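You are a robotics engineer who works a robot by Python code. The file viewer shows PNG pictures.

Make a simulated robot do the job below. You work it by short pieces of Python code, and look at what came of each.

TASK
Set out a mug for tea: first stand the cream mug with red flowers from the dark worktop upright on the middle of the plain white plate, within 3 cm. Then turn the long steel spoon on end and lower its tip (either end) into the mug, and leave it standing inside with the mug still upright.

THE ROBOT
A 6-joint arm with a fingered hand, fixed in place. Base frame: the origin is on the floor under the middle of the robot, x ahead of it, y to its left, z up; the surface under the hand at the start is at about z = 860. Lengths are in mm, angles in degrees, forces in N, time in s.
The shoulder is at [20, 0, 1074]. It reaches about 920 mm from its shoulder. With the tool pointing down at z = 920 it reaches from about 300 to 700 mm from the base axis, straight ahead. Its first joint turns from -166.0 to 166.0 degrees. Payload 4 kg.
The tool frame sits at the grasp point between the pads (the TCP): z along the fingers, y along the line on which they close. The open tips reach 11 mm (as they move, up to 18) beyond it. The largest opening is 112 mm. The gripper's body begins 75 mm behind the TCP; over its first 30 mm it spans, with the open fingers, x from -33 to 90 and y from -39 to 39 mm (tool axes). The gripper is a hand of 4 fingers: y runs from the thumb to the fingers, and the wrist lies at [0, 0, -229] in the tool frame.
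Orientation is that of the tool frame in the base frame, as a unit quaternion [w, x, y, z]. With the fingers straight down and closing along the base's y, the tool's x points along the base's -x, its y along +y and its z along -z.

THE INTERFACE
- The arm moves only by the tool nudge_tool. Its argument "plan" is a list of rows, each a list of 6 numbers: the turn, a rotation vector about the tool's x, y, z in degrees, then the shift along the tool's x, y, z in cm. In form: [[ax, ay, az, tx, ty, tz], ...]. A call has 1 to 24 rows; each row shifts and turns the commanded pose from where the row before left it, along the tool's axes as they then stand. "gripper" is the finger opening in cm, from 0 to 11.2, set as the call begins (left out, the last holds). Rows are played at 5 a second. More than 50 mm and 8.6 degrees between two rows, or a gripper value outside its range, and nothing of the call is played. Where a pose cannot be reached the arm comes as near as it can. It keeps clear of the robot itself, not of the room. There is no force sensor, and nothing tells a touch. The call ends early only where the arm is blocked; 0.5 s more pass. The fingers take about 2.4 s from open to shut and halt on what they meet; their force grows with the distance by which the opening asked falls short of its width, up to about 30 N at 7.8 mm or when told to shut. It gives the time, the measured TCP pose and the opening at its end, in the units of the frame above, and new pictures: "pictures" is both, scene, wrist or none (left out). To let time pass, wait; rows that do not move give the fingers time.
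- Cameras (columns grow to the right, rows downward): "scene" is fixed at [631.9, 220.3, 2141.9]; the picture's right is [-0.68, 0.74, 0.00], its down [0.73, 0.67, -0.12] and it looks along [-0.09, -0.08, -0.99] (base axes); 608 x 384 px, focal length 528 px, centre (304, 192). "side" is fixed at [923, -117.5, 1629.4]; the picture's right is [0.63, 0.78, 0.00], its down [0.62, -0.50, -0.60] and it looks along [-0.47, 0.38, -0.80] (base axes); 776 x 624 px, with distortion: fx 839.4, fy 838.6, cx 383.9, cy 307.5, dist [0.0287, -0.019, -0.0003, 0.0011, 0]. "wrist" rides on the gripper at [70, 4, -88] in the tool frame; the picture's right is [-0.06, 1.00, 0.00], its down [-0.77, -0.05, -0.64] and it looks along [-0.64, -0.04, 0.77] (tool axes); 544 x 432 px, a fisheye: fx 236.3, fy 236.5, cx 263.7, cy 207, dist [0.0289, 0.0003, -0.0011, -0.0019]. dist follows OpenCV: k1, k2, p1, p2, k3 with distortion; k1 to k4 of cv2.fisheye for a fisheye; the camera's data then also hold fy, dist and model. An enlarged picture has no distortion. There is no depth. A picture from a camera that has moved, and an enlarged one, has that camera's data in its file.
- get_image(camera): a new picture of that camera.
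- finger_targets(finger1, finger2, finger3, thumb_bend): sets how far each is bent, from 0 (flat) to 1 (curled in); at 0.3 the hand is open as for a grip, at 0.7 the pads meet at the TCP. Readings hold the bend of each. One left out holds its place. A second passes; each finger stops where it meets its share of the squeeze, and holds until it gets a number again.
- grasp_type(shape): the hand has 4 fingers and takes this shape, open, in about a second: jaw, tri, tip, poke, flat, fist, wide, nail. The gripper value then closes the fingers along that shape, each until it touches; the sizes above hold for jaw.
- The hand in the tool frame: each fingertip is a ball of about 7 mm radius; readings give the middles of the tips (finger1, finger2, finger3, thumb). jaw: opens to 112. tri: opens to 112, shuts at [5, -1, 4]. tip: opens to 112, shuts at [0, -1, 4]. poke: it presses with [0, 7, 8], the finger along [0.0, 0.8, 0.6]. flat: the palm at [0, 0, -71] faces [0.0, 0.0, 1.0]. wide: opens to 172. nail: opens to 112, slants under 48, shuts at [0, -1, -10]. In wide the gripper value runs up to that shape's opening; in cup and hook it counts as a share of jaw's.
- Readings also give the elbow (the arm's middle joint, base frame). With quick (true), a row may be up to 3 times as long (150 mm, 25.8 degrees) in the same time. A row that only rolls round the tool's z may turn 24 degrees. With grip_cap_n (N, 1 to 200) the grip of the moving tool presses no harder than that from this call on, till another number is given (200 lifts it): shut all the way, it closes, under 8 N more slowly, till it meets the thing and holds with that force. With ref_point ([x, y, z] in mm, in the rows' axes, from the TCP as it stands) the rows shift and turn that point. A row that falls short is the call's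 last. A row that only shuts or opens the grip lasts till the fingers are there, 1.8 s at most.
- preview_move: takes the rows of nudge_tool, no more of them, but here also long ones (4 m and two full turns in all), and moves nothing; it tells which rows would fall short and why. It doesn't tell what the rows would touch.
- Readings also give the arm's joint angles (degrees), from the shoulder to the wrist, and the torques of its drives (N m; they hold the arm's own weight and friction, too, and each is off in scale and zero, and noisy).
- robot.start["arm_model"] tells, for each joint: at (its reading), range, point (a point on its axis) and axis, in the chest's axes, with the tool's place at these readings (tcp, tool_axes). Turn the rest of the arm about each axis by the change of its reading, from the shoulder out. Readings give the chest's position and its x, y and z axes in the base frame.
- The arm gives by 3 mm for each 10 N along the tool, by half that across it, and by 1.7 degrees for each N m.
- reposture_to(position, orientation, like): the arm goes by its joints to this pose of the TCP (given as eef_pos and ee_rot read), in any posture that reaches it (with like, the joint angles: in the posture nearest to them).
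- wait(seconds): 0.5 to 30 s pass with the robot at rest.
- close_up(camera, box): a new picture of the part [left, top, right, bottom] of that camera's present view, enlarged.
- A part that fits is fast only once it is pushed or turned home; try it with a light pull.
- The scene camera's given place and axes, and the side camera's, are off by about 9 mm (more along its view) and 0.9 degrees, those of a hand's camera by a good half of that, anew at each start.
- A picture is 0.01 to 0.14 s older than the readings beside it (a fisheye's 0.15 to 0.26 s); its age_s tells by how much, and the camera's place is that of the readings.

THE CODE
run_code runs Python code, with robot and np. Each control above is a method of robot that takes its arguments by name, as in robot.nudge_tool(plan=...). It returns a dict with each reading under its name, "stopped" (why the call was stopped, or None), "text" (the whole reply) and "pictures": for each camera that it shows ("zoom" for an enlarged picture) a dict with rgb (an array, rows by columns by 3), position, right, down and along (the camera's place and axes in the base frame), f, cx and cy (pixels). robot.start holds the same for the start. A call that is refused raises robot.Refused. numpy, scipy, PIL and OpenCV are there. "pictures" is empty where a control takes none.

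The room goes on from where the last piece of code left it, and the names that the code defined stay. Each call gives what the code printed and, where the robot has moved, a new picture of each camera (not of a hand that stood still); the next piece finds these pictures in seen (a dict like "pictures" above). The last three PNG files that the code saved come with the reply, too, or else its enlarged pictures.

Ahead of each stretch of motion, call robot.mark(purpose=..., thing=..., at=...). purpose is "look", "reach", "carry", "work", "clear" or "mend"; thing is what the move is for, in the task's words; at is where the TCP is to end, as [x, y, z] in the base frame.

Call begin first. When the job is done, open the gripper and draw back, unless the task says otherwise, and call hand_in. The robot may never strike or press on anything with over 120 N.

Request:
begin()

```text
The code runs in /workdir/runs/start0.
time: 0.0
eef_pos: [454.4, 128.4, 1169.8]
ee_rot: [-0.001, 0.0, 1.0, 0.0]
grip_width: 112.0
shape: jaw
bend: [0.3, 0.3, 0.3, 0.3]
fingertips: [[18.7, 62.5, 5.0], [-0.1, 62.6, 4.6], [-18.8, 62.2, 4.8], [0.1, -64.3, 3.5]]
joint angles: [-16.5, 17.4, 0.0, 86.6, 0.0, 76.0, -73.5]
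joint torques: [0.81, -12.33, -1.38, -5.89, -0.15, -0.15, -0.1]
elbow: [164.7, 42.7, 1433.8]
chest position: [0.6, 1.1, 1074.5]
chest axes: [[1.0, -0.0002, 0.0], [0.0002, 1.0, 0.0], [0.0, 0.0, 1.0]]
at 0 s; pictures: scene, wrist, side
```

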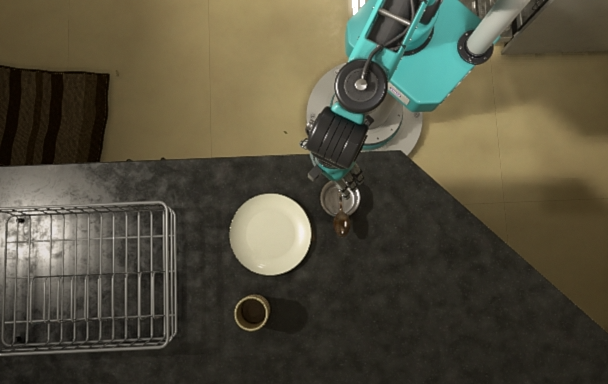

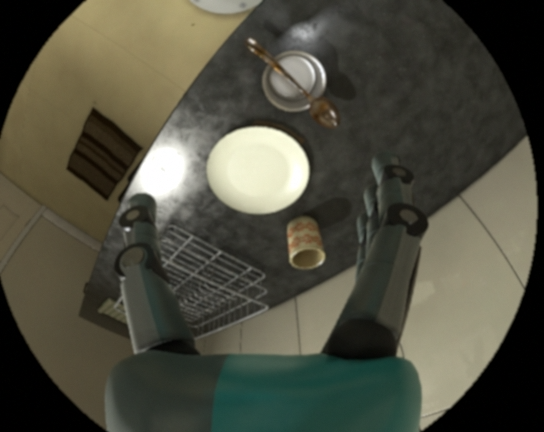

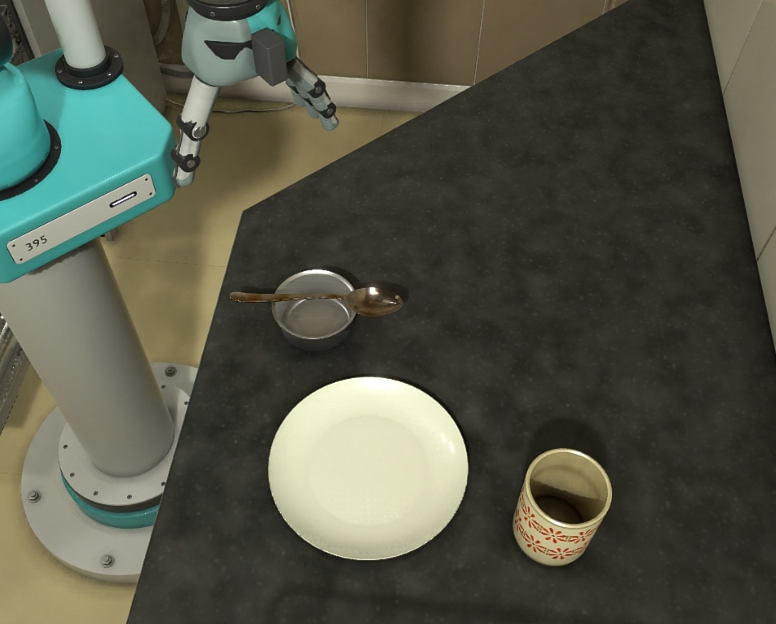

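```python
import numpy as np, json
from PIL import Image
s=robot.start
for k,v in s.items():
    if k!='pictures': print(k, v)
for k,v in s['pictures'].items():
    print(k, {a:(b if a!='rgb' else b.shape) for a,b in v.items()})
z1=robot.close_up(camera='side', box=[480,420,660,590])
z2=robot.close_up(camera='side', box=[215,230,425,380])
z3=robot.close_up(camera='scene', box=[200,160,400,350])
for z in (z1,z2,z3):
    print({a:(b if a!='rgb' else b.shape) for a,b in z['pictures']['zoom'].items()})
```

```text
stopped None
text time: 0.0
eef_pos: [454.4, 128.4, 1169.8]
ee_rot: [-0.001, 0.0, 1.0, 0.0]
grip_width: 112.0
shape: jaw
bend: [0.3, 0.3, 0.3, 0.3]
fingertips: [[18.7, 62.5, 5.0], [-0.1, 62.6, 4.6], [-18.8, 62.2, 4.8], [0.1, -64.3, 3.5]]
joint angles: [-16.5, 17.4, 0.0, 86.6, 0.0, 76.0, -73.5]
joint torques: [0.81, -12.33, -1.38, -5.89, -0.15, -0.15, -0.1]
elbow: [164.7, 42.7, 1433.8]
chest position: [0.6, 1.1, 1074.5]
chest axes: [[1.0, -0.0002, 0.0], [0.0002, 1.0, 0.0], [0.0, 0.0, 1.0]]
time 0.0
eef_pos [454.4, 128.4, 1169.8]
ee_rot [-0.001, 0.0, 1.0, 0.0]
grip_width 112.0
shape jaw
bend [0.3, 0.3, 0.3, 0.3]
fingertips [[18.7, 62.5, 5.0], [-0.1, 62.6, 4.6], [-18.8, 62.2, 4.8], [0.1, -64.3, 3.5]]
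joint angles [-16.5, 17.4, 0.0, 86.6, 0.0, 76.0, -73.5]
joint torques [0.81, -12.33, -1.38, -5.89, -0.15, -0.15, -0.1]
elbow [164.7, 42.7, 1433.8]
chest position [0.6, 1.1, 1074.5]
chest axes [[1.0, -0.0002, 0.0], [0.0002, 1.0, 0.0], [0.0, 0.0, 1.0]]
arm_model {'at': [-16.46, 17.4, 0.0, 86.55, -0.01, 76.04, -73.52], 'range': [[-164.0, 164.0], [-84.0, 118.0], [0.0, 0.0], [2.0, 147.0], [-84.0, 84.0], [-115.0, 115.0], [-172.0, 172.0]], 'point': [[20.0, 0.0, -164.7], [20.0, 0.0, 0.0], [53.4, 9.9, 111.2], [165.5, 43.0, 359.5], [382.5, 107.1, 341.7], [454.8, 128.5, 323.0], [454.8, 128.5, 253.0]], 'axis': [[0.0, 0.0, -1.0], [-0.2833, 0.959, 0.0], [0.0, 0.0, 0.0], [-0.2833, 0.959, 0.0], [-0.2313, -0.0683, -0.9705], [-0.2835, 0.959, 0.0], [0.0001, 0.0001, -1.0]], 'slides': [False, False, False, False, False, False, False], 'tcp': [454.8, 128.5, 94.3], 'tool_axes': [[-1.0, 0.0003, -0.0001], [0.0003, 1.0, 0.0001], [0.0001, 0.0001, -1.0]]}
scene {'position': array([ 631.9,  220.3, 2141.9]), 'right': array([-0.6771,  0.7359,  0.    ]), 'down': array([ 0.7305,  0.6721, -0.1208]), 'along': array([-0.0889, -0.0818, -0.9927]), 'f': 527.5, 'cx': 304.0, 'cy': 192.0, 'age_s': 0.056, 'rgb': (384, 608, 3)}
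wrist {'position': array([ 385.4,  133.2, 1258.2]), 'right': array([0.0653, 0.9978, 0.002 ]), 'down': array([ 0.7647, -0.0514,  0.6423]), 'along': array([ 0.641 , -0.0405, -0.7665]), 'f': 236.3, 'cx': 263.7, 'cy': 207.0, 'fy': 236.5, 'dist': array([ 0.0289,  0.0003, -0.0011, -0.0019]), 'model': 'fisheye', 'age_s': 0.206, 'rgb': (432, 544, 3)}
side {'position': array([ 923. , -117.5, 1629.4]), 'right': array([0.6268, 0.7792, 0.    ]), 'down': array([ 0.6227, -0.5009, -0.6011]), 'along': array([-0.4684,  0.3768, -0.7991]), 'f': 839.4, 'cx': 383.9, 'cy': 307.5, 'fy': 838.6, 'dist': array([ 0.0287, -0.019 , -0.0003,  0.0011,  0.    ]), 'model': 'radial', 'age_s': 0.053, 'rgb': (624, 776, 3)}
{'position': array([ 923. , -117.5, 1629.4]), 'right': array([0.6268, 0.7792, 0.    ]), 'down': array([ 0.6227, -0.5009, -0.6011]), 'along': array([-0.4684,  0.3768, -0.7991]), 'f': 3109.7, 'cx': -298.6, 'cy': -415.9, 'age_s': 0.053, 'rgb': (628, 776, 3)}
{'position': array([ 923. , -117.5, 1629.4]), 'right': array([0.6268, 0.7792, 0.    ]), 'down': array([ 0.6227, -0.5009, -0.6011]), 'along': array([-0.4684,  0.3768, -0.7991]), 'f': 3102.5, 'cx': 623.9, 'cy': 323.3, 'age_s': 0.053, 'rgb': (628, 776, 3)}
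{'position': array([ 631.9,  220.3, 2141.9]), 'right': array([-0.6771,  0.7359,  0.    ]), 'down': array([ 0.7305,  0.6721, -0.1208]), 'along': array([-0.0889, -0.0818, -0.9927]), 'f': 1066.1, 'cx': 312.1, 'cy': 64.7, 'age_s': 0.056, 'rgb': (384, 608, 3)}
at 0 s; pictures: 002_zoom.png, 003_zoom.png, 004_zoom.png
```

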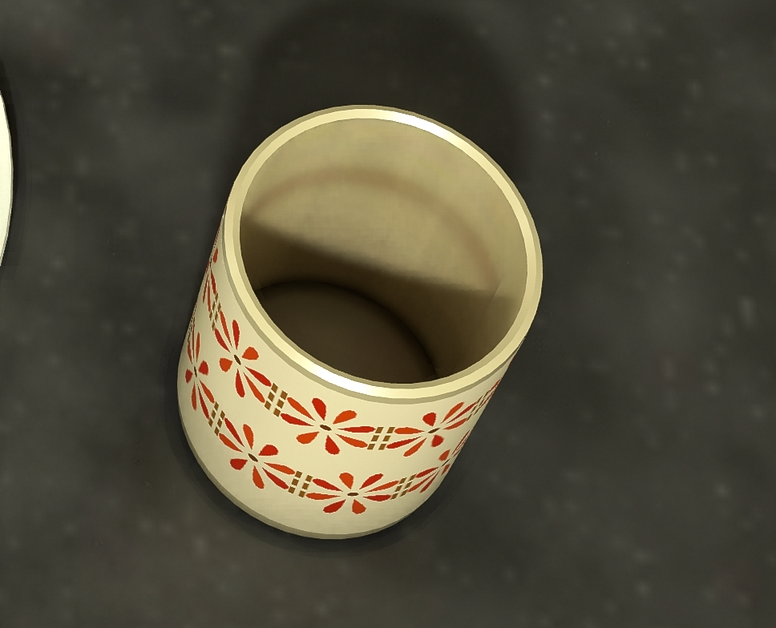

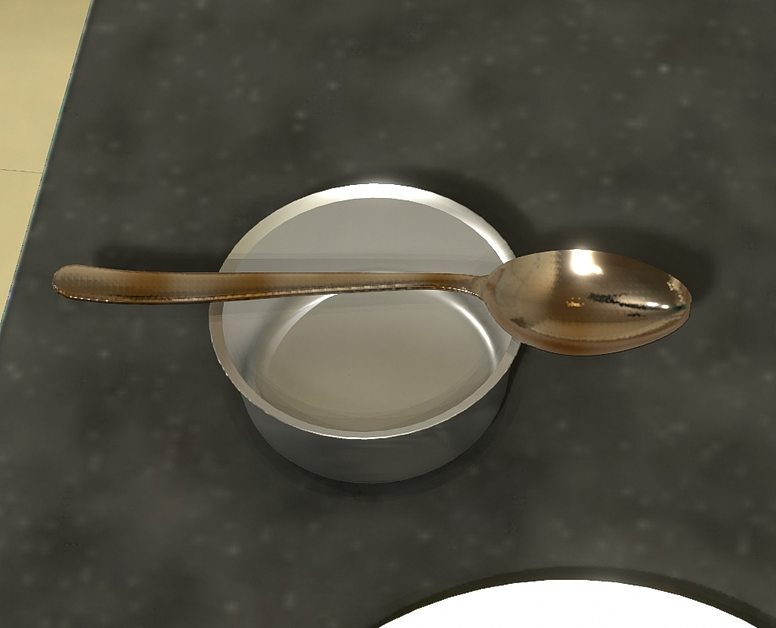

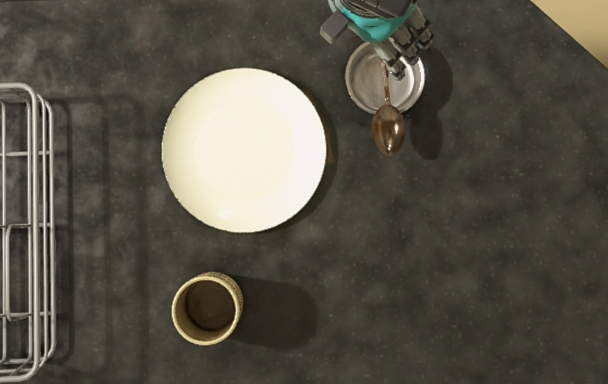

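```python
import cv2
from scipy.spatial.transform import Rotation as Rot
def save(p,name,scale=1):
    im=Image.fromarray(p['rgb'] if isinstance(p,dict) else p)
    if scale!=1: im=im.resize((int(im.width*scale),int(im.height*scale)),Image.LANCZOS)
    im.save(name)
Z={}
Z['side_mug']=z1['pictures']['zoom'];Z['side_spoon']=z2['pictures']['zoom']
Z['side_hand']=robot.close_up(camera='side', box=[140,0,380,200])['pictures']['zoom']
Z['scene_mug']=robot.close_up(camera='scene', box=[202,281,303,345])['pictures']['zoom']
Z['scene_spoon']=robot.close_up(camera='scene', box=[280,165,400,245])['pictures']['zoom']
for k,z in Z.items(): print(k,z['f'],z['cx'],z['cy'],z['rgb'].shape)
```

```text
side_mug 3109.7 -298.6 -415.9 (628, 776, 3)
side_spoon 3102.5 623.9 323.3 (628, 776, 3)
side_hand 2647.8 778.0 967.1 (628, 776, 3)
scene_mug 3165.1 613.0 -534.0 (384, 608, 3)
scene_spoon 2532.1 131.2 129.6 (384, 608, 3)
at 0 s; pictures: 005_zoom.png, 006_zoom.png, 007_zoom.png
```

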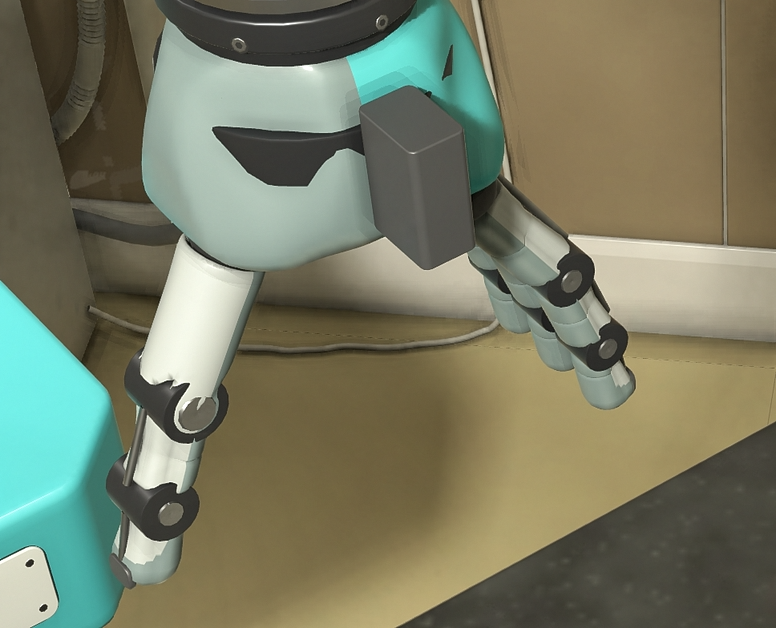

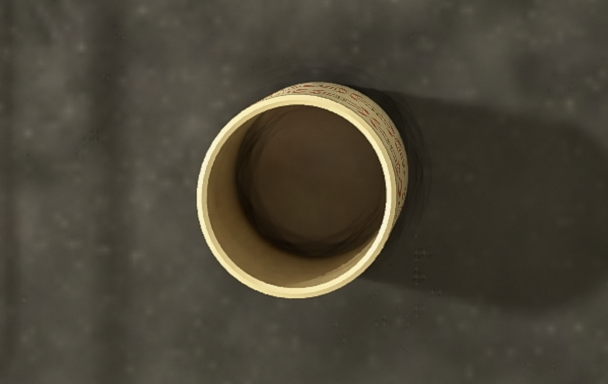

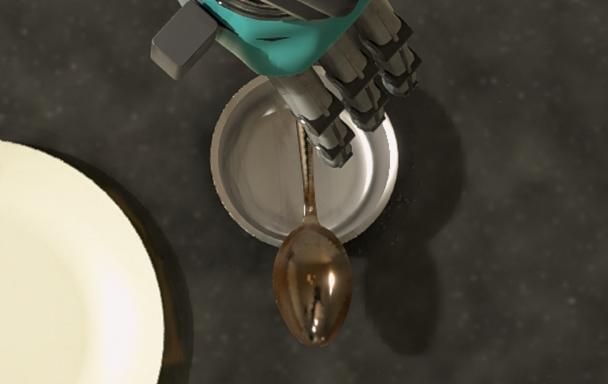

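```python
def Rcam(c): 
    R=np.array([c['right'],c['down'],c['along']],float)
    U,S,Vt=np.linalg.svd(R); return U@Vt
def ray(c,uv):
    uv=np.atleast_2d(np.array(uv,float))
    K=np.array([[c['f'],0,c['cx']],[0,c.get('fy',c['f']),c['cy']],[0,0,1]])
    m=c.get('model')
    if m=='fisheye':
        xd=(uv[:,0]-c['cx'])/c['f']; yd=(uv[:,1]-c['cy'])/c['fy']
        td=np.hypot(xd,yd); th=td.copy(); k=c['dist']
        for i in range(20):
            th=td/(1+k[0]*th**2+k[1]*th**4+k[2]*th**6+k[3]*th**8)
        sc=np.sin(th)/np.maximum(td,1e-9)
        d=np.c_[xd*sc,yd*sc,np.cos(th)]
    elif m=='radial':
        n=cv2.undistortPoints(uv.reshape(-1,1,2),K,np.array(c['dist'])).reshape(-1,2)
        d=np.c_[n,np.ones(len(n))]
    else:
        d=np.c_[(uv[:,0]-c['cx'])/c['f'],(uv[:,1]-c['cy'])/c['f'],np.ones(len(uv))]
    d=d@Rcam(c); d/=np.linalg.norm(d,axis=1)[:,None]
    return d
def proj(c,P):
    P=np.atleast_2d(np.array(P,float)); q=(P-c['position'])@Rcam(c).T
    m=c.get('model')
    if m=='fisheye':
        r=np.hypot(q[:,0],q[:,1]); th=np.arctan2(r,q[:,2]);k=c['dist']
        td=th*(1+k[0]*th**2+k[1]*th**4+k[2]*th**6+k[3]*th**8)
        return np.c_[c['cx']+c['f']*td*q[:,0]/r,c['cy']+c['fy']*td*q[:,1]/r]
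    if m=='radial':
        K=np.array([[c['f'],0,c['cx']],[0,c['fy'],c['cy']],[0,0,1]])
        return cv2.projectPoints(q,np.zeros(3),np.zeros(3),K,np.array(c['dist']))[0].reshape(-1,2)
    return np.c_[c['cx']+c['f']*q[:,0]/q[:,2],c['cy']+c['f']*q[:,1]/q[:,2]]
def onz(c,uv,z):
    d=ray(c,uv); t=(z-c['position'][2])/d[:,2]; return c['position']+d*t[:,None]
def tri(obs):
    A=np.zeros((3,3));b=np.zeros(3)
    for c,uv in obs:
        d=ray(c,uv)[0];M=np.eye(3)-np.outer(d,d);A+=M;b+=M@c['position']
    p=np.linalg.solve(A,b)
    return p,[round(float(np.linalg.norm(np.cross(ray(c,uv)[0],p-c['position']))),1) for c,uv in obs]
def RT(r):
    q=r['ee_rot']; return Rot.from_quat([q[1],q[2],q[3],q[0]]).as_matrix(), np.array(r['eef_pos'],float)
np.set_printoptions(precision=1,suppress=True)
S0=robot.start['pictures']
R0,T0=RT(robot.start)
tips=np.array(robot.start['fingertips'])@R0.T+T0
print(tips)
print('side',proj(Z['side_hand'],tips))
print('scene',proj(Z['scene_spoon'],tips))
print('wrist',proj(S0['wrist'],tips))
print('box',tri([(Z['side_hand'],(415,180)),(Z['scene_spoon'],(185,40))]))
print('mug rim',tri([(Z['side_mug'],(383,252)),(Z['scene_mug'],(295,196)),(S0['wrist'],(307,258))]))
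print('mug rim',tri([(Z['side_mug'],(383,252)),(Z['scene_mug'],(295,196))]))
print('plate',tri([(S0['side'],(368,467)),(S0['scene'],(270.5,234)),(S0['wrist'],(258,169))]))
print('plate',tri([(S0['side'],(368,467)),(S0['scene'],(270.5,234))]))
print('spoon tip',tri([(Z['side_spoon'],(691,303)),(Z['scene_spoon'],(317,347)),(S0['wrist'],(337,125))]))
print('spoon tip',tri([(Z['side_spoon'],(691,303)),(Z['scene_spoon'],(317,347))]))
print('spoon end',tri([(Z['side_spoon'],(53,282)),(S0['wrist'],(248,40))]))
Z['wrist0']=robot.close_up(camera='wrist', box=[190,20,360,280])['pictures']['zoom']
print({a:(b if a!='rgb' else b.shape) for a,b in Z['wrist0'].items()})
```

```text
[[ 435.7  190.9 1164.8]
 [ 454.5  191.  1165.2]
 [ 473.2  190.6 1165. ]
 [ 454.3   64.1 1166.3]]
side [[537.  306.2]
 [578.4 340.6]
 [619.1 378.2]
 [165.3 546.9]]
scene [[ 415.7   14.3]
 [ 383.9   49.3]
 [ 351.    83.7]
 [ 144.7 -167.2]]
wrist [[390.4 155.9]
 [382.7 188. ]
 [374.1 214.6]
 [143.9 201.8]]
box (array([ 510.8,  130.8, 1275.3]), [13.1, 13.1])
mug rim (array([791.2, 207.5, 952.7]), [12.8, 17.3, 7.8])
mug rim (array([791.4, 210.7, 957.1]), [14.7, 14.7])
plate (array([630.2, 112.8, 856.2]), [13.8, 20.7, 8.2])
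plate (array([636.6, 113.7, 878.5]), [16.2, 16.2])
spoon tip (array([522.1, 246.2, 909.6]), [14.4, 19.8, 6.8])
spoon tip (array([528.9, 244.7, 926.9]), [16.2, 16.2])
spoon end (array([381.8, 107.7, 902.8]), [5.3, 5.3])
{'position': array([ 385.4,  133.2, 1258.2]), 'right': array([0.1, 1. , 0. ]), 'down': array([ 0.8, -0.1,  0.6]), 'along': array([ 0.6, -0. , -0.8]), 'f': 390.9, 'cx': 244.5, 'cy': 412.7, 'age_s': 0.206, 'rgb': (544, 544, 3)}
at 0 s; pictures: 008_zoom.png
```

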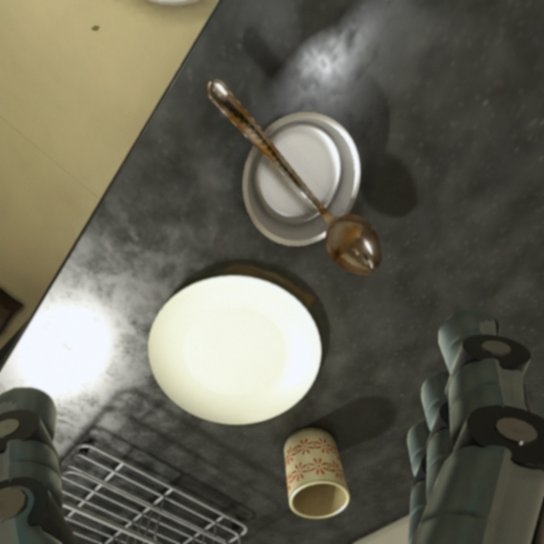

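```python
Z['side_plate']=robot.close_up(camera='side', box=[245,365,490,570])['pictures']['zoom']
Z['scene_plate']=robot.close_up(camera='scene', box=[200,188,345,280])['pictures']['zoom']
Z['scene_hand']=robot.close_up(camera='scene', box=[285,150,386,214])['pictures']['zoom']
save(Z['side_plate'],'a.png');save(Z['scene_plate'],'b.png',1.5);save(Z['scene_hand'],'c.png',1.5)
```

```text
at 0 s; pictures: a.png, b.png, c.png
```

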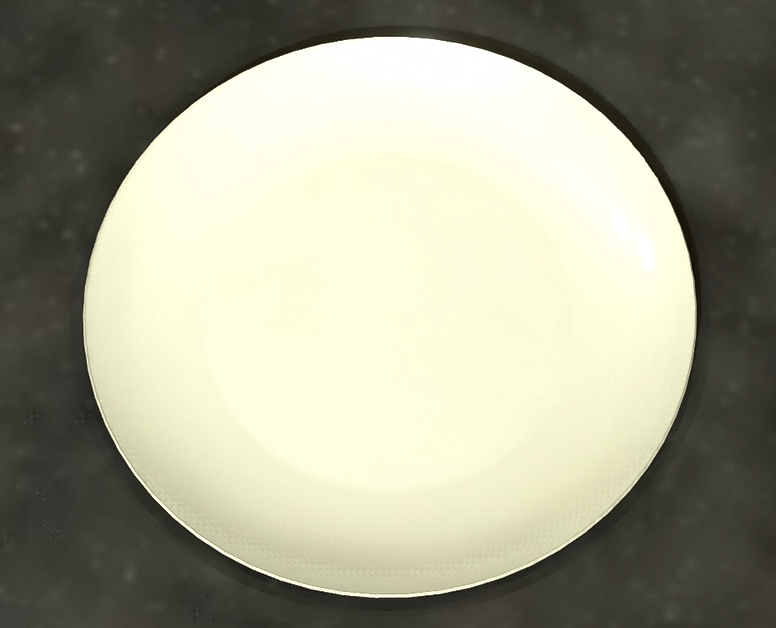

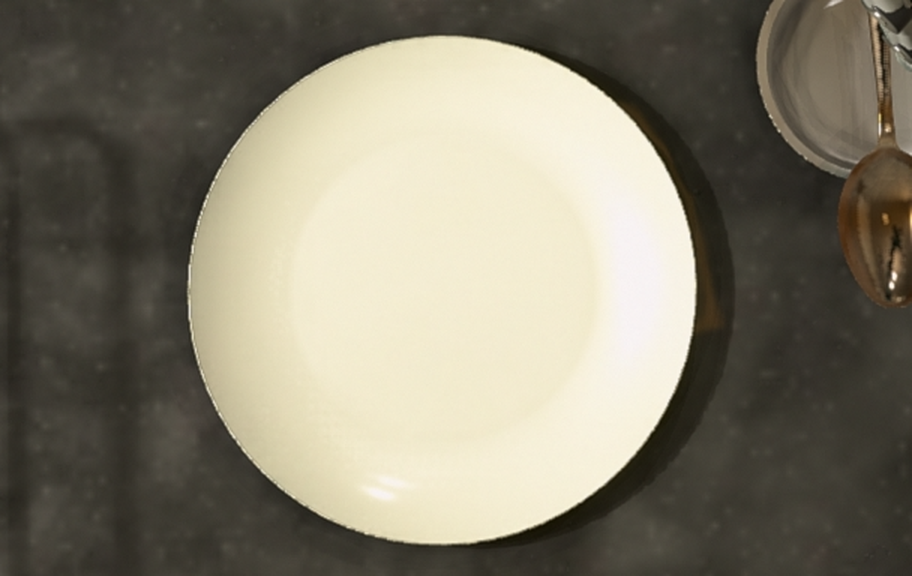

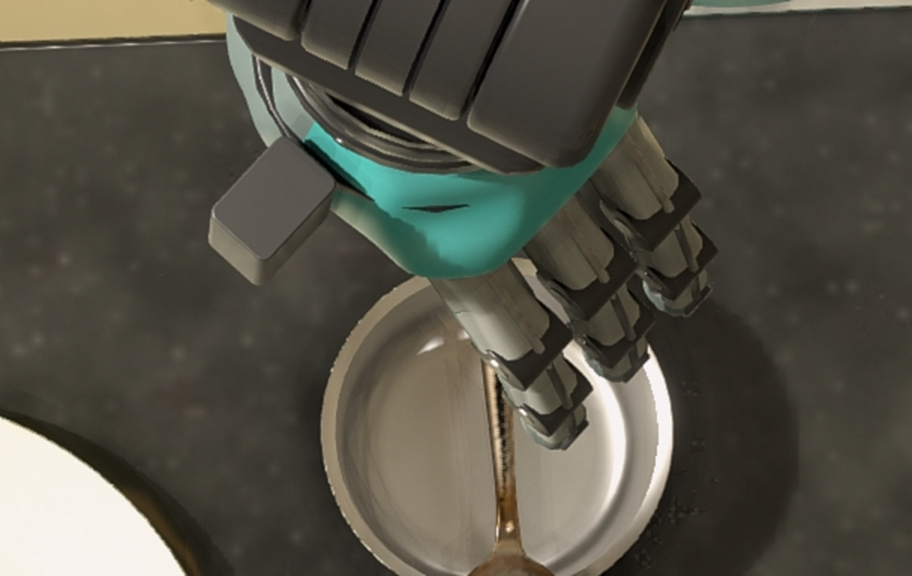

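```python
from scipy.ndimage import map_coordinates, gaussian_filter
from scipy.optimize import least_squares
def gray(c): return c['rgb'].astype(float)@[0.4,0.45,0.15]
def ell_pts(pts,n=60):
    (cx,cy),(a,b),ang=cv2.fitEllipse(np.array(pts,np.float32))
    t=np.linspace(0,2*np.pi,n,endpoint=False);A=np.radians(ang)
    M=np.array([[np.cos(A),-np.sin(A)],[np.sin(A),np.cos(A)]])
    P=np.c_[a/2*np.cos(t),b/2*np.sin(t)]@M.T+[cx,cy]
    N=np.c_[np.cos(t)/a,np.sin(t)/b]@M.T;N/=np.linalg.norm(N,axis=1)[:,None]
    return P,N
def refine(c,P,N,w=4,sign=-1,thr=6,sig=0.7):
    g=gaussian_filter(gray(c),sig);s=np.arange(-w,w+.01,.1);out=[]
    for p,n in zip(P,N):
        q=p+s[:,None]*n
        v=map_coordinates(g,[q[:,1],q[:,0]],order=3,mode='nearest');d=np.gradient(v,s)*sign
        if sign==0: d=np.abs(np.gradient(v,s))
        i=np.argmax(d)
        if 2<i<len(s)-3 and d[i]>thr: out.append(q[i])
    return np.array(out)
def contour(c,pts,w=4,mask=None,**k):
    P,N=ell_pts(pts)
    if mask is not None:
        m=np.array([mask(*p) for p in P]);P=P[m];N=N[m]
    return refine(c,P,N,w,**k)
def draw(c,sets,name,scale=1.5,crop=None):
    im=cv2.resize(c['rgb'],None,fx=scale,fy=scale,interpolation=cv2.INTER_CUBIC).copy()
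    cols=[(255,0,0),(0,255,0),(0,128,255),(255,0,255),(0,255,255),(255,255,0)]
    for i,S in enumerate(sets):
        for p in np.atleast_2d(S):
            if np.all(np.abs(p)<1e4): cv2.circle(im,(int(round((p[0]+.5)*scale-.5)),int(round((p[1]+.5)*scale-.5))),1,cols[i%6],-1)
    if crop is not None:
        l,t,r,b=[int(x*scale) for x in crop]; im=im[t:b,l:r]
    if name: Image.fromarray(im).save(name)
    return im
C={}
C['side_plate']=contour(Z['side_plate'],[(83,317),(390,37),(696,317),(390,598),(170,120),(610,512)],8)
C['scene_plate']=contour(Z['scene_plate'],np.array([(188,290),(442,36),(696,290),(442,545),(262,110),(622,470)])/1.5,6)
C['wrist_plate']=contour(Z['wrist0'],[(149,348),(232,276),(322,350),(238,423),(175,295),(298,403)],6)
C['side_mug']=contour(Z['side_mug'],[(222,228),(365,104),(543,272),(405,403),(260,140),(505,366),(300,371),(490,160)],6,mask=lambda u,v: v<260 or u>530)
C['scene_mug']=contour(Z['scene_mug'],[(197,196),(295,95),(393,196),(295,298),(226,125),(364,268)],4,mask=lambda u,v: (u-295)*0.7-(v-196)*0.7<0)
C['side_bowl']=contour(Z['side_spoon'],[(209,318),(375,183),(526,305),(362,438),(250,229),(480,400)],5,mask=lambda u,v: (v<255 and u<500) or (v>320 and u<490))
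C['scene_bowl']=contour(Z['scene_spoon'],[(211,158),(398,160),(270,245),(346,244),(240,91),(388,120)],4,mask=lambda u,v: (v>95 and u<265) or (v>120 and u>355))
C['wrist_bowl']=contour(Z['wrist0'],[(243,185),(305,112),(361,170),(295,246),(258,228),(345,130)],4,mask=lambda u,v: not(u<275 and v<155) and not (u>320 and v>205))
a=draw(Z['side_mug'],[C['side_mug']],None,1);b=draw(Z['side_spoon'],[C['side_bowl']],None,1)
Image.fromarray(np.hstack([a,b])).save('a.png')
draw(Z['wrist0'],[C['wrist_plate'],C['wrist_bowl']],'b.png',2.2,crop=(120,60,420,540))
a=draw(Z['scene_mug'],[C['scene_mug']],None,1.3);b=draw(Z['scene_spoon'],[C['scene_bowl']],None,1.3)
Image.fromarray(np.hstack([a,b])).save('c.png')
print({k:len(v) for k,v in C.items()})
```

```text
{'side_plate': 60, 'scene_plate': 60, 'wrist_plate': 60, 'side_mug': 36, 'scene_mug': 30, 'side_bowl': 42, 'scene_bowl': 32, 'wrist_bowl': 46}
at 0 s; pictures: a.png, b.png, c.png
```

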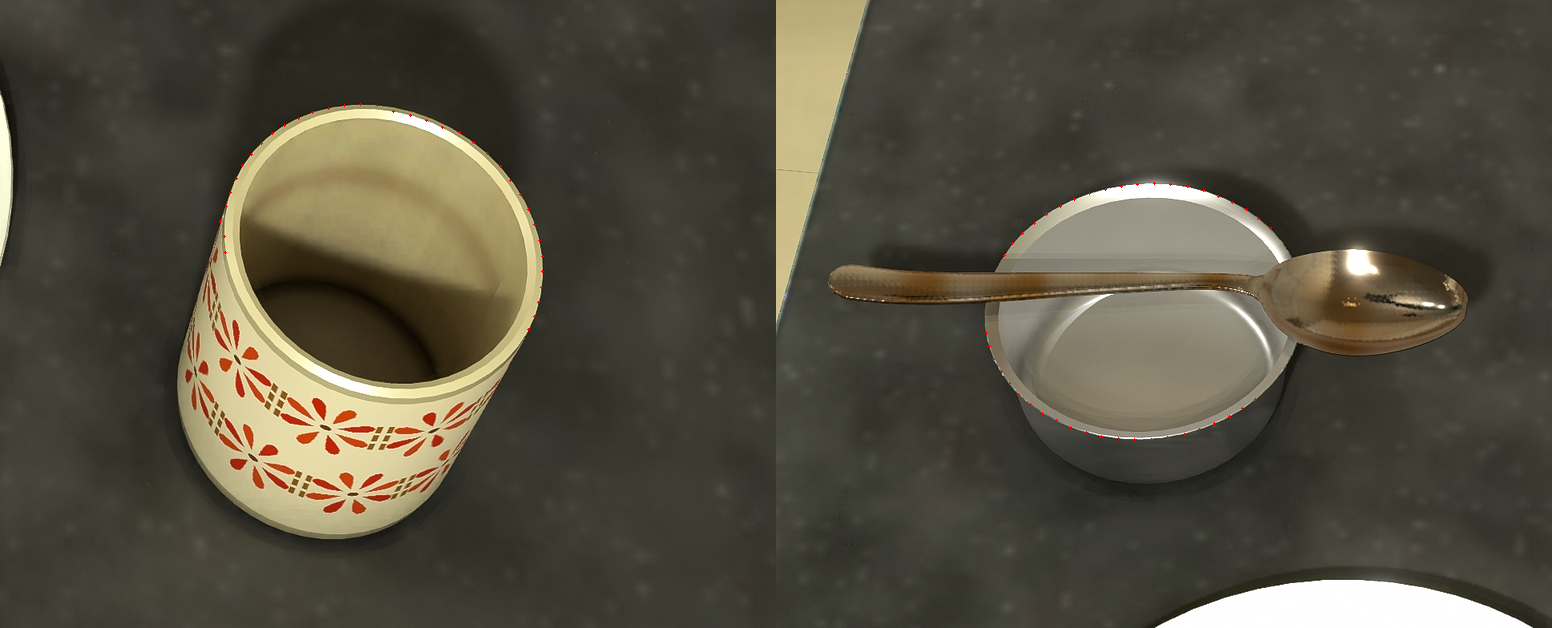

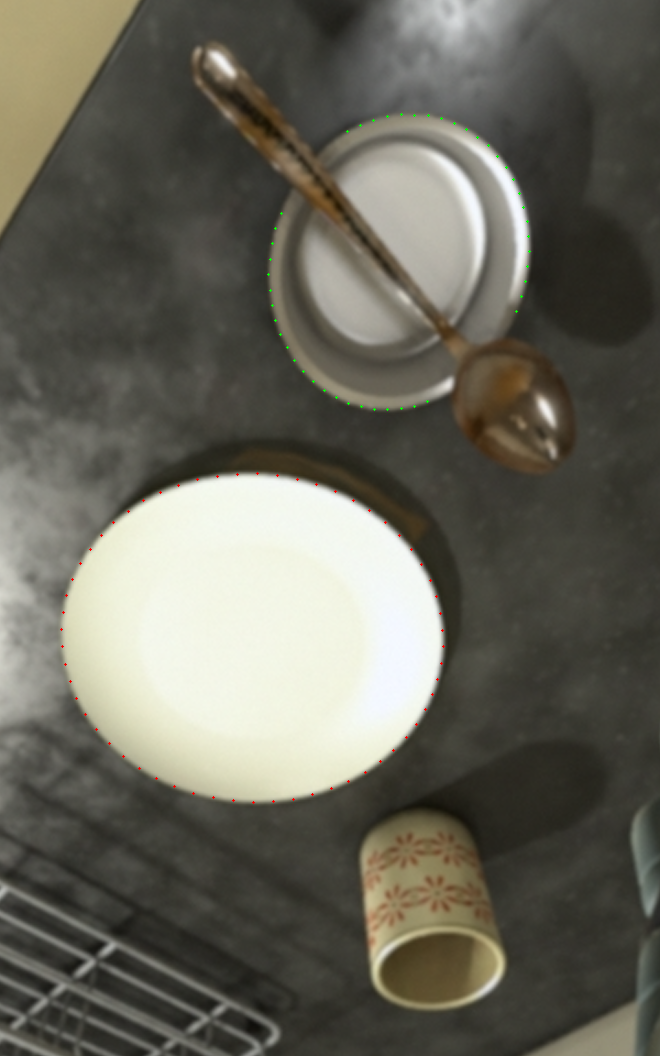

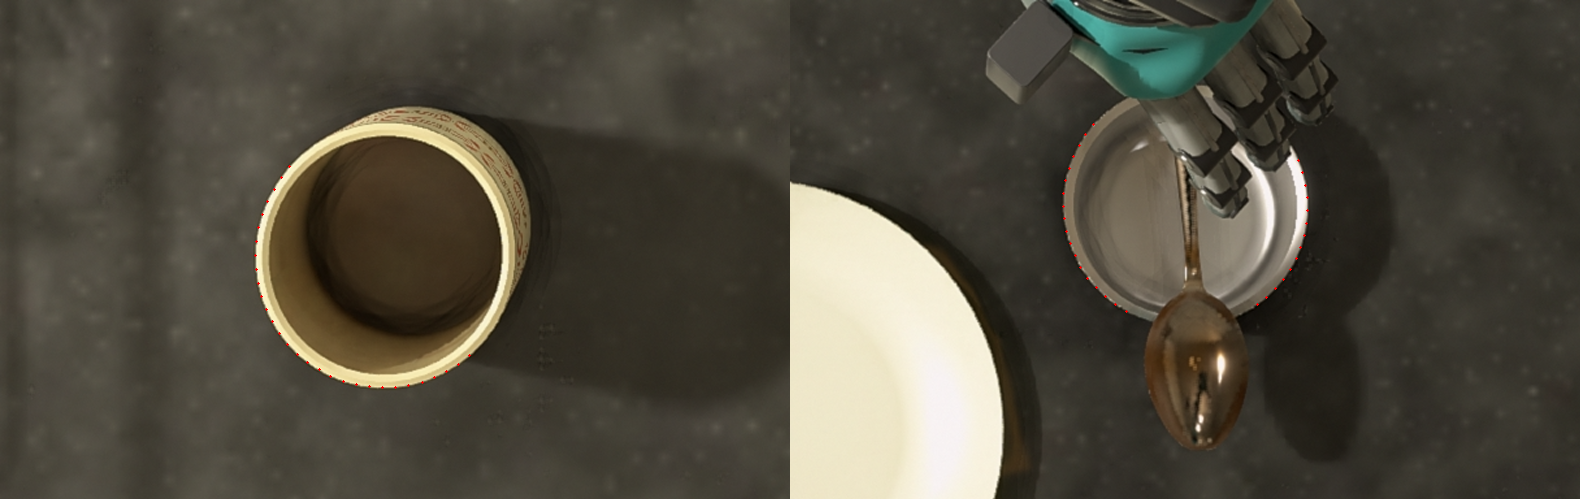

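```python
def linepts(c,p0,p1,n=20,w=4,sign=0,thr=4):
    p0=np.array(p0,float);p1=np.array(p1,float);P=p0+np.linspace(0,1,n)[:,None]*(p1-p0)
    d=(p1-p0)/np.linalg.norm(p1-p0);N=np.tile([-d[1],d[0]],(n,1))
    return refine(c,P,N,w,sign=sign,thr=thr)
E={}
E['side_e1']=np.vstack([linepts(S0['side'],(241,222),(200,366),12),linepts(S0['side'],(136,586),(128,618),4)])
E['side_e2']=linepts(S0['side'],(255,205),(430,108),12)
E['scene_e1']=linepts(S0['scene'],(175,159),(300,154),12,w=3)
E['scene_e2']=linepts(S0['scene'],(425,170),(590,320),12,w=4)
E['wrist_e1']=linepts(Z['wrist0'],(205,22),(20,355),14,w=5)
C['wrist_mug']=contour(Z['wrist0'],np.array([(370,975),(435,925),(505,960),(440,1010),(390,940),(490,993)])/2.2+[120,60],3,mask=lambda u,v: v>494)
C['side_mugbase']=contour(Z['side_mug'],[(178,390),(190,440),(240,505),(320,538),(400,522),(300,262),(470,380)],8,mask=lambda u,v: v>430 and u<395)
draw(S0['side'],[E['side_e1'],E['side_e2']],'a.png',1.5)
draw(S0['scene'],[E['scene_e1'],E['scene_e2']],'b.png',2)
a=draw(Z['wrist0'],[E['wrist_e1'],C['wrist_mug']],None,1256/544);b=draw(Z['side_mug'],[C['side_mugbase']],None,2,crop=(150,0,560,628))
Image.fromarray(np.hstack([a,b])).save('c.png')
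```

```text
at 0 s; pictures: a.png, b.png
```

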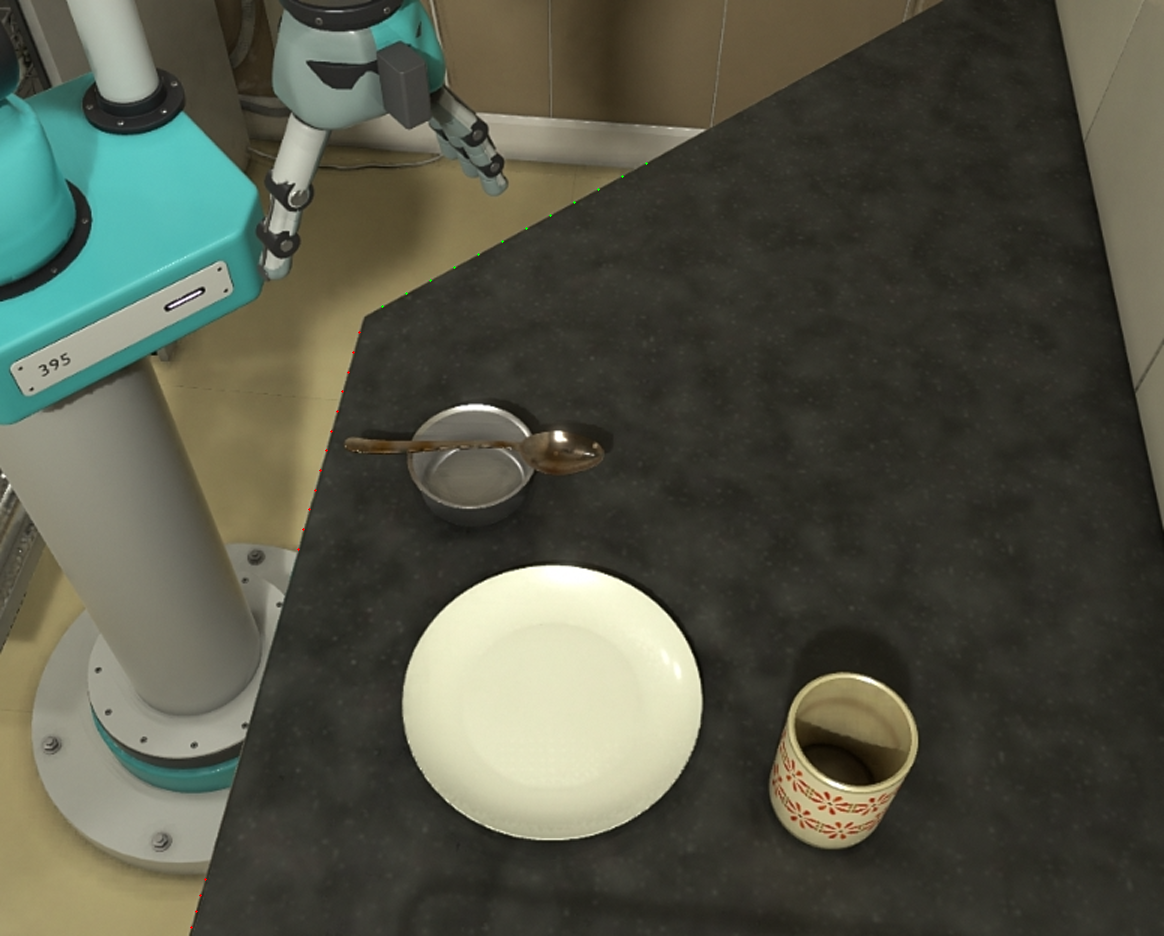

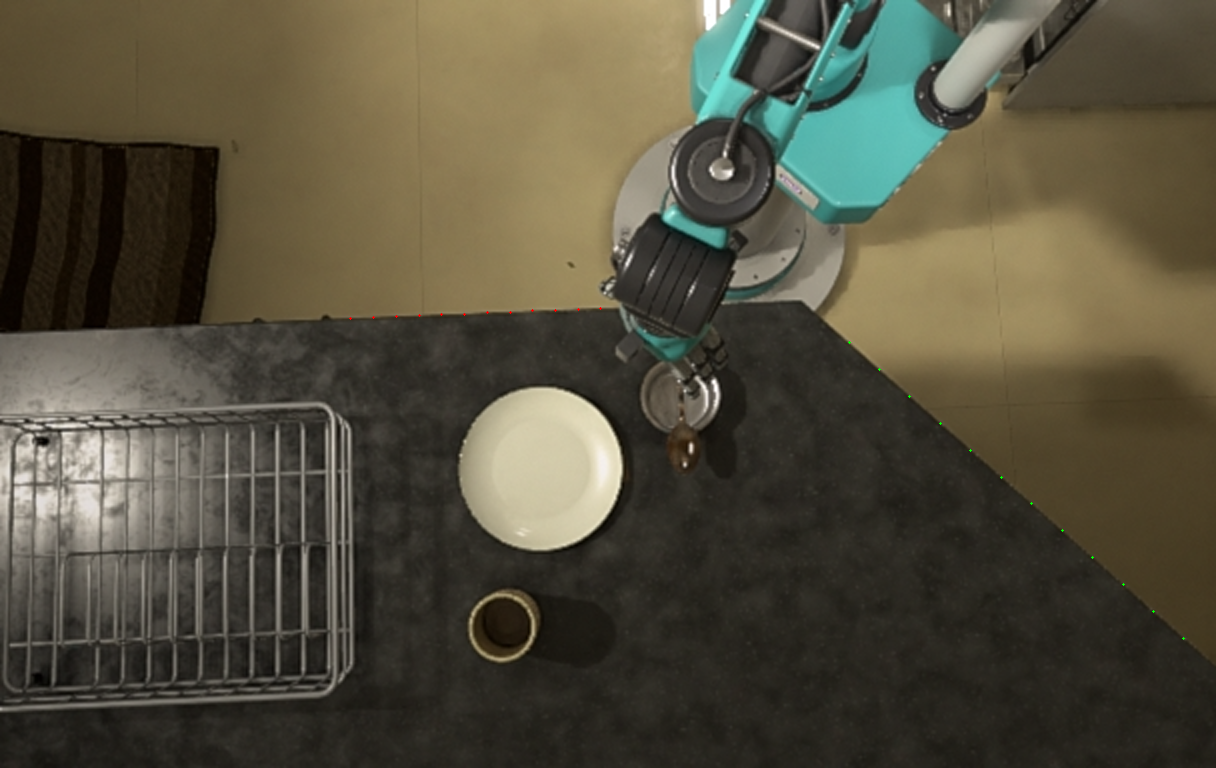

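```python
def adj(c,p):
    # p: rotvec(deg, camera frame), shift (mm, camera frame)
    R=Rcam(c); dR=Rot.from_rotvec(np.radians(p[:3])).as_matrix()
    R2=dR@R; d=dict(c); d['right'],d['down'],d['along']=R2; d['position']=c['position']+R.T@p[3:6]
    return d
circ_obs=[('side',Z['side_plate'],'plate',C['side_plate'],.4),('scene',Z['scene_plate'],'plate',C['scene_plate'],.7),('wrist',Z['wrist0'],'plate',C['wrist_plate'],1.2),
 ('side',Z['side_mug'],'mug',C['side_mug'],.5),('scene',Z['scene_mug'],'mug',C['scene_mug'],.5),('wrist',Z['wrist0'],'mug',C['wrist_mug'],1.5),
 ('side',Z['side_mug'],'mugbase',C['side_mugbase'],1.0),
 ('side',Z['side_spoon'],'bowl',C['side_bowl'],.5),('scene',Z['scene_spoon'],'bowl',C['scene_bowl'],.6),('wrist',Z['wrist0'],'bowl',C['wrist_bowl'],.8)]
line_obs=[('side',S0['side'],0,E['side_e1'],1.5),('side',S0['side'],1,E['side_e2'],1.5),('scene',S0['scene'],0,E['scene_e1'],2),('scene',S0['scene'],1,E['scene_e2'],2),('wrist',Z['wrist0'],0,E['wrist_e1'],1.5)]
pt_obs=[('side',Z['side_hand'],tips[2],(606,384),3),('side',Z['side_hand'],tips[1],(557,347),4),('side',Z['side_hand'],tips[0],(514,311),4),('side',Z['side_hand'],tips[3],(149,556),4),
 ('scene',Z['scene_hand'],tips[2],np.array((548,422))/1.5,4),('scene',Z['scene_hand'],tips[1],np.array((612,355))/1.5,4),('scene',Z['scene_hand'],tips[0],np.array((674,289))/1.5,4)]
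def unpack(x):
    return dict(scene=x[0:6],side=x[6:12],wrist=x[12:18],plate=x[18:22],mug=x[22:26],bowl=x[26:30],zt=x[30],lines=x[31:35].reshape(2,2),mugbase=np.array([x[22],x[23],x[30]+2,x[25]-0.5]))
def resid(x,verbose=False):
    P=unpack(x);r=[]
    for k,sr,st in (('scene',.55,5),('side',.55,5),('wrist',.32,3)):
        r+=list(P[k][:3]/sr)+list(P[k][3:]/np.array([st,st,st*1.5]))
    r.append((P['zt']-860)/2.5)
    for k,c,o,uv,sg in circ_obs:
        q=onz(adj(c,P[k]),uv,P[o][2]); e=np.hypot(q[:,0]-P[o][0],q[:,1]-P[o][1])-P[o][3]
        if verbose: print(k,o,'%.2f %.2f'%(e.mean(),e.std()))
        r+=list(e/sg/np.sqrt(len(e)/8))
    for k,c,i,uv,sg in line_obs:
        q=onz(adj(c,P[k]),uv,P['zt']);a,b=P['lines'][i]; e=q[:,0]*np.cos(a)+q[:,1]*np.sin(a)-b
        if verbose: print(k,'line',i,'%.2f %.2f'%(e.mean(),e.std()))
        r+=list(e/sg/np.sqrt(len(e)/3))
    for k,c,X,uv,sg in pt_obs:
        e=proj(adj(c,P[k]),X)[0]-uv
        if verbose: print(k,'pt',e)
        r+=list(e/sg)
    return np.array(r)
x0=np.r_[np.zeros(18),630,113,880,97,791,207,955,37,450,170,900,45,860,np.radians(44),330,0,250]
sol=least_squares(resid,x0,loss='soft_l1',f_scale=2,x_scale='jac');X=sol.x
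resid(X,True);P=unpack(X)
np.set_printoptions(precision=2,suppress=True)
for k,v in P.items():print(k,v)
sd=np.sqrt(np.diag(np.linalg.inv(sol.jac.T@sol.jac)));print(sd[18:31])
b=draw(Z['side_mug'],[C['side_mugbase']],'c.png',1.5)
```

```text
side plate 0.01 0.13
scene plate 0.00 0.18
wrist plate -0.13 0.29
side mug 0.01 0.34
scene mug -0.03 0.11
wrist mug 0.50 0.68
side mugbase -0.15 0.26
side bowl 0.03 0.11
scene bowl -0.05 0.10
wrist bowl -0.00 0.14
side line 0 0.06 0.12
side line 1 0.07 0.32
scene line 0 -0.63 0.39
scene line 1 -0.13 0.40
wrist line 0 0.34 1.13
side pt [-2.9 -0.7]
side pt [ 4.7 -1.6]
side pt [ 5.8 -0.2]
side pt [-1.5  0.6]
scene pt [ 2.3 -3. ]
scene pt [-0.1 -1. ]
scene pt [-2.4 -0.6]
scene [ -0.81  -0.43  -0.34  -1.54 -12.54 -10.65]
side [ 0.25 -0.38 -0.38 -1.59 -4.89  2.9 ]
wrist [-0.26 -0.11  0.56  2.24 -1.76 -2.73]
plate [620.6  109.32 876.94  98.07]
mug [779.41 204.27 956.56  36.78]
bowl [444.87 176.18 899.72  47.02]
zt 862.1094440311053
lines [[  0.78 321.26]
 [ -0.01 245.94]]
mugbase [779.41 204.27 864.11  36.28]
[1.64 1.38 1.98 0.51 2.05 1.78 1.87 0.29 1.33 1.09 1.9  0.28 2.17]
at 0 s; pictures: c.png
```

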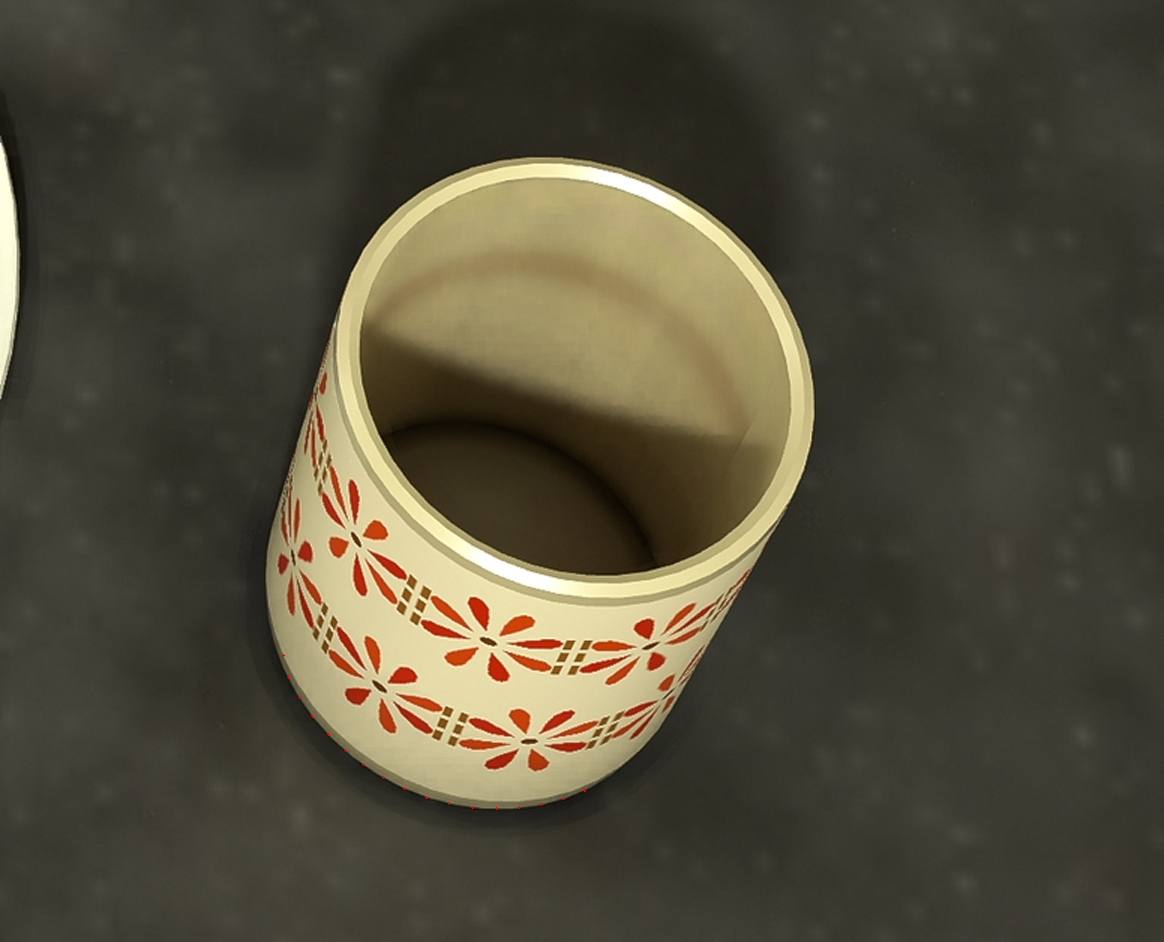

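```python
def cal(k,c): return adj(c,P[k])
zz=robot.close_up(camera='side', box=[295,405,440,525])['pictures']['zoom'];Z['side_well']=zz
zz2=robot.close_up(camera='scene', box=[228,206,316,262])['pictures']['zoom'];Z['scene_well']=zz2
def enh(c,sig=2,big=12,gain=40):
    g=c['rgb'].astype(float).mean(2);d=gaussian_filter(g,sig)-gaussian_filter(g,big)
    return np.repeat(np.clip(128+d*gain,0,255).astype(np.uint8)[:,:,None],3,2)
Image.fromarray(enh(zz,gain=80)).save('a.png');Image.fromarray(enh(zz2,gain=80)).save('b.png')
am=robot.start['arm_model']
Q0=np.array(am['at']);PT=np.array(am['point']);AX=np.array(am['axis']);CH=np.array(robot.start['chest position'])
TC0=np.array(am['tcp']);RA0=np.array(am['tool_axes']).T
RNG=np.array(am['range'])
def fk(q,pts=False):
    R=np.eye(3);t=np.zeros(3);out=[]
    for i in range(7):
        out.append(R@PT[i]+t+CH)
        if i==2: continue
        Ri=Rot.from_rotvec(AX[i]/np.linalg.norm(AX[i])*np.radians(q[i]-Q0[i])).as_matrix()
        t=t+R@(PT[i]-Ri@PT[i]);R=R@Ri
    if pts: return np.array(out)
    return R@RA0,R@TC0+t+CH+off0
off0=np.zeros(3);off0=T0-fk(Q0)[1];print(off0)
def ik(R,T,q0):
    idx=[0,1,3,4,5,6]
    def f(v):
        q=np.zeros(7);q[idx]=v;R1,T1=fk(q)
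        return np.r_[T1-T,Rot.from_matrix(R1@R.T).as_rotvec()*300]
    s=least_squares(f,np.clip(np.array(q0)[idx],RNG[idx,0]+1e-3,RNG[idx,1]-1e-3),bounds=(RNG[idx,0],RNG[idx,1]))
    q=np.zeros(7);q[idx]=s.x;return q,np.linalg.norm(s.fun)
def ori(az,tilt,roll=0):
    # tool z: tilt from straight down toward azimuth az; roll 0: tool y to the left of az
    return Rot.from_euler('z',az,degrees=True).as_matrix()@Rot.from_euler('y',-tilt,degrees=True).as_matrix()@np.diag([-1.,1,-1])@Rot.from_euler('z',roll,degrees=True).as_matrix()
for tilt in (30,35,40,45,50,60,70,80):
    for nm,T in (('mug',[779.4,204.3,920]),('plate',[620.6,109.3,925])):
        q,e=ik(ori(15,tilt),np.array(T),Q0);print(tilt,nm,q,round(e,2))
```

```text
[-1.  -1.2  1. ]
30 mug [-15.07  68.69   0.    40.5    0.05  40.81 -89.97] 0.0
30 plate [ -8.75  41.59   0.   101.39  -3.14   7.16 -95.03] 0.0
35 mug [-15.08  65.09   0.    50.75   0.05  29.15 -89.97] 0.0
35 plate [ -8.43  41.11   0.   105.56  -3.76  -1.49 -95.49] 0.0
40 mug [-15.08  62.84   0.    58.39   0.05  18.77 -89.96] 0.0
40 plate [ -8.08  41.07   0.   109.35  -4.51 -10.18 -96.11] 0.0
45 mug [-15.08  61.45   0.    64.47   0.06   9.08 -89.96] 0.0
45 plate [ -7.7   41.49   0.   112.73  -5.45 -18.91 -96.96] 0.0
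50 mug [-15.08  60.73   0.    69.41   0.07  -0.14 -89.95] 0.0
50 plate [ -7.25  42.38   0.   115.68  -6.69 -27.64 -98.12] 0.0
60 mug [-15.09  60.93   0.    76.59   0.08 -17.53 -89.94] 0.0
60 plate [  -6.03   45.53    0.    120.18  -10.98  -44.87 -102.32] 0.0
70 mug [-15.09  62.97   0.    80.63   0.11 -33.6  -89.91] 0.0
70 plate [  -3.42   50.76    0.    122.54  -22.86  -60.97 -114.25] 0.0
80 mug [-15.1   66.47   0.    81.74   0.16 -48.21 -89.87] 0.0
80 plate [   3.61   64.25    0.    121.34  -75.38  -71.04 -167.94] 0.0
at 0 s; pictures: a.png, b.png
```

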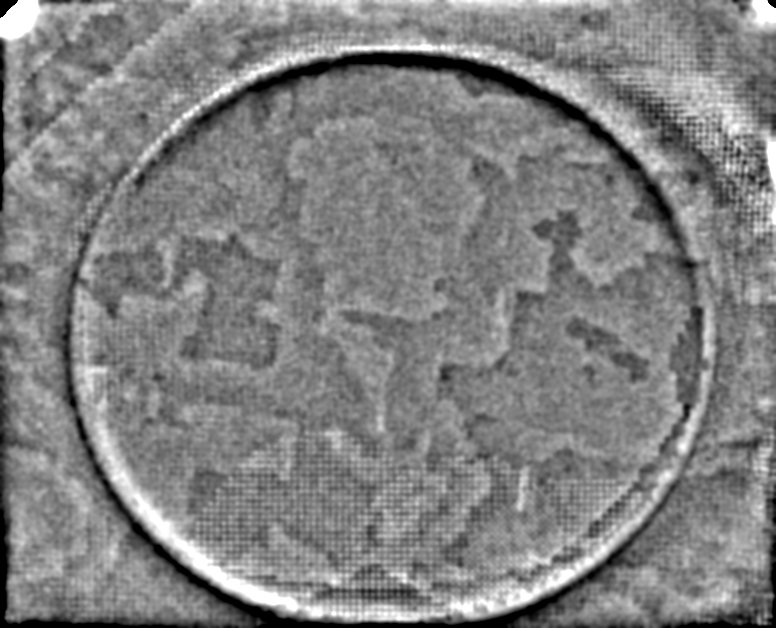

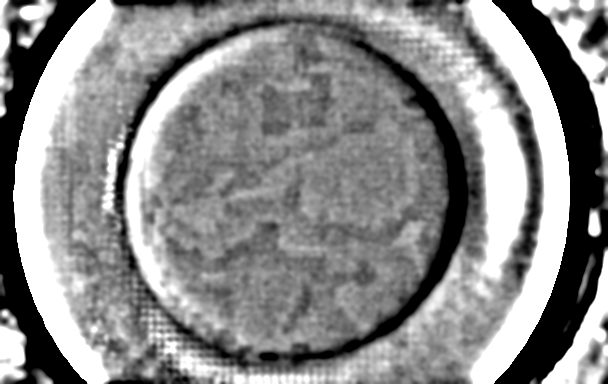

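```python
cw=cal('side',Z['side_well'])
wp=np.array([(388,53),(74,345),(702,340),(388,622),(250,84),(540,87),(130,510),(200,575),(630,160),(640,505),(145,172)],float)
def f(v):
    q=onz(cw,wp,v[0]);return np.hypot(q[:,0]-P['plate'][0],q[:,1]-P['plate'][1])-v[1]
s_=least_squares(f,[865,58]);print('well',s_.x,s_.fun)
# mug inner floor
cm=cal('side',Z['side_mug'])
mp=np.array([(390,436),(430,425),(465,423),(520,433),(570,458),(620,500),(650,550)])/1.5
def f(v):
    q=onz(cm,mp,v[0]);return np.hypot(q[:,0]-P['mug'][0],q[:,1]-P['mug'][1])-v[1]
s_=least_squares(f,[868,31]);print('mug floor',s_.x,s_.fun)
mp=np.array([(360,340),(545,177),(791,410),(610,575)])/1.5
s_=least_squares(f,[955,31]);print('mug inner rim',s_.x,s_.fun)
Z['side_h1']=robot.close_up(camera='side', box=[222,250,352,355])['pictures']['zoom']
Z['side_h2']=robot.close_up(camera='side', box=[290,250,420,355])['pictures']['zoom']
Z['wrist_sp']=robot.close_up(camera='wrist', box=[235,28,350,138])['pictures']['zoom']
save(Z['side_h1'],'a.png',1.5);save(Z['side_h2'],'b.png',1.5);save(Z['wrist_sp'],'c.png',2)
```

```text
well [863.87  59.31] [ 0.29  0.96 -0.41 -0.98  0.53  0.02  1.11  0.94 -0.97 -0.85 -0.65]
mug floor [866.1   31.64] [ 0.01  0.05  0.08  0.05 -0.19  0.09 -0.1 ]
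mug inner rim [956.79  33.25] [-0.32 -0.08  0.28  0.12]
at 0 s; pictures: a.png, b.png, c.png
```

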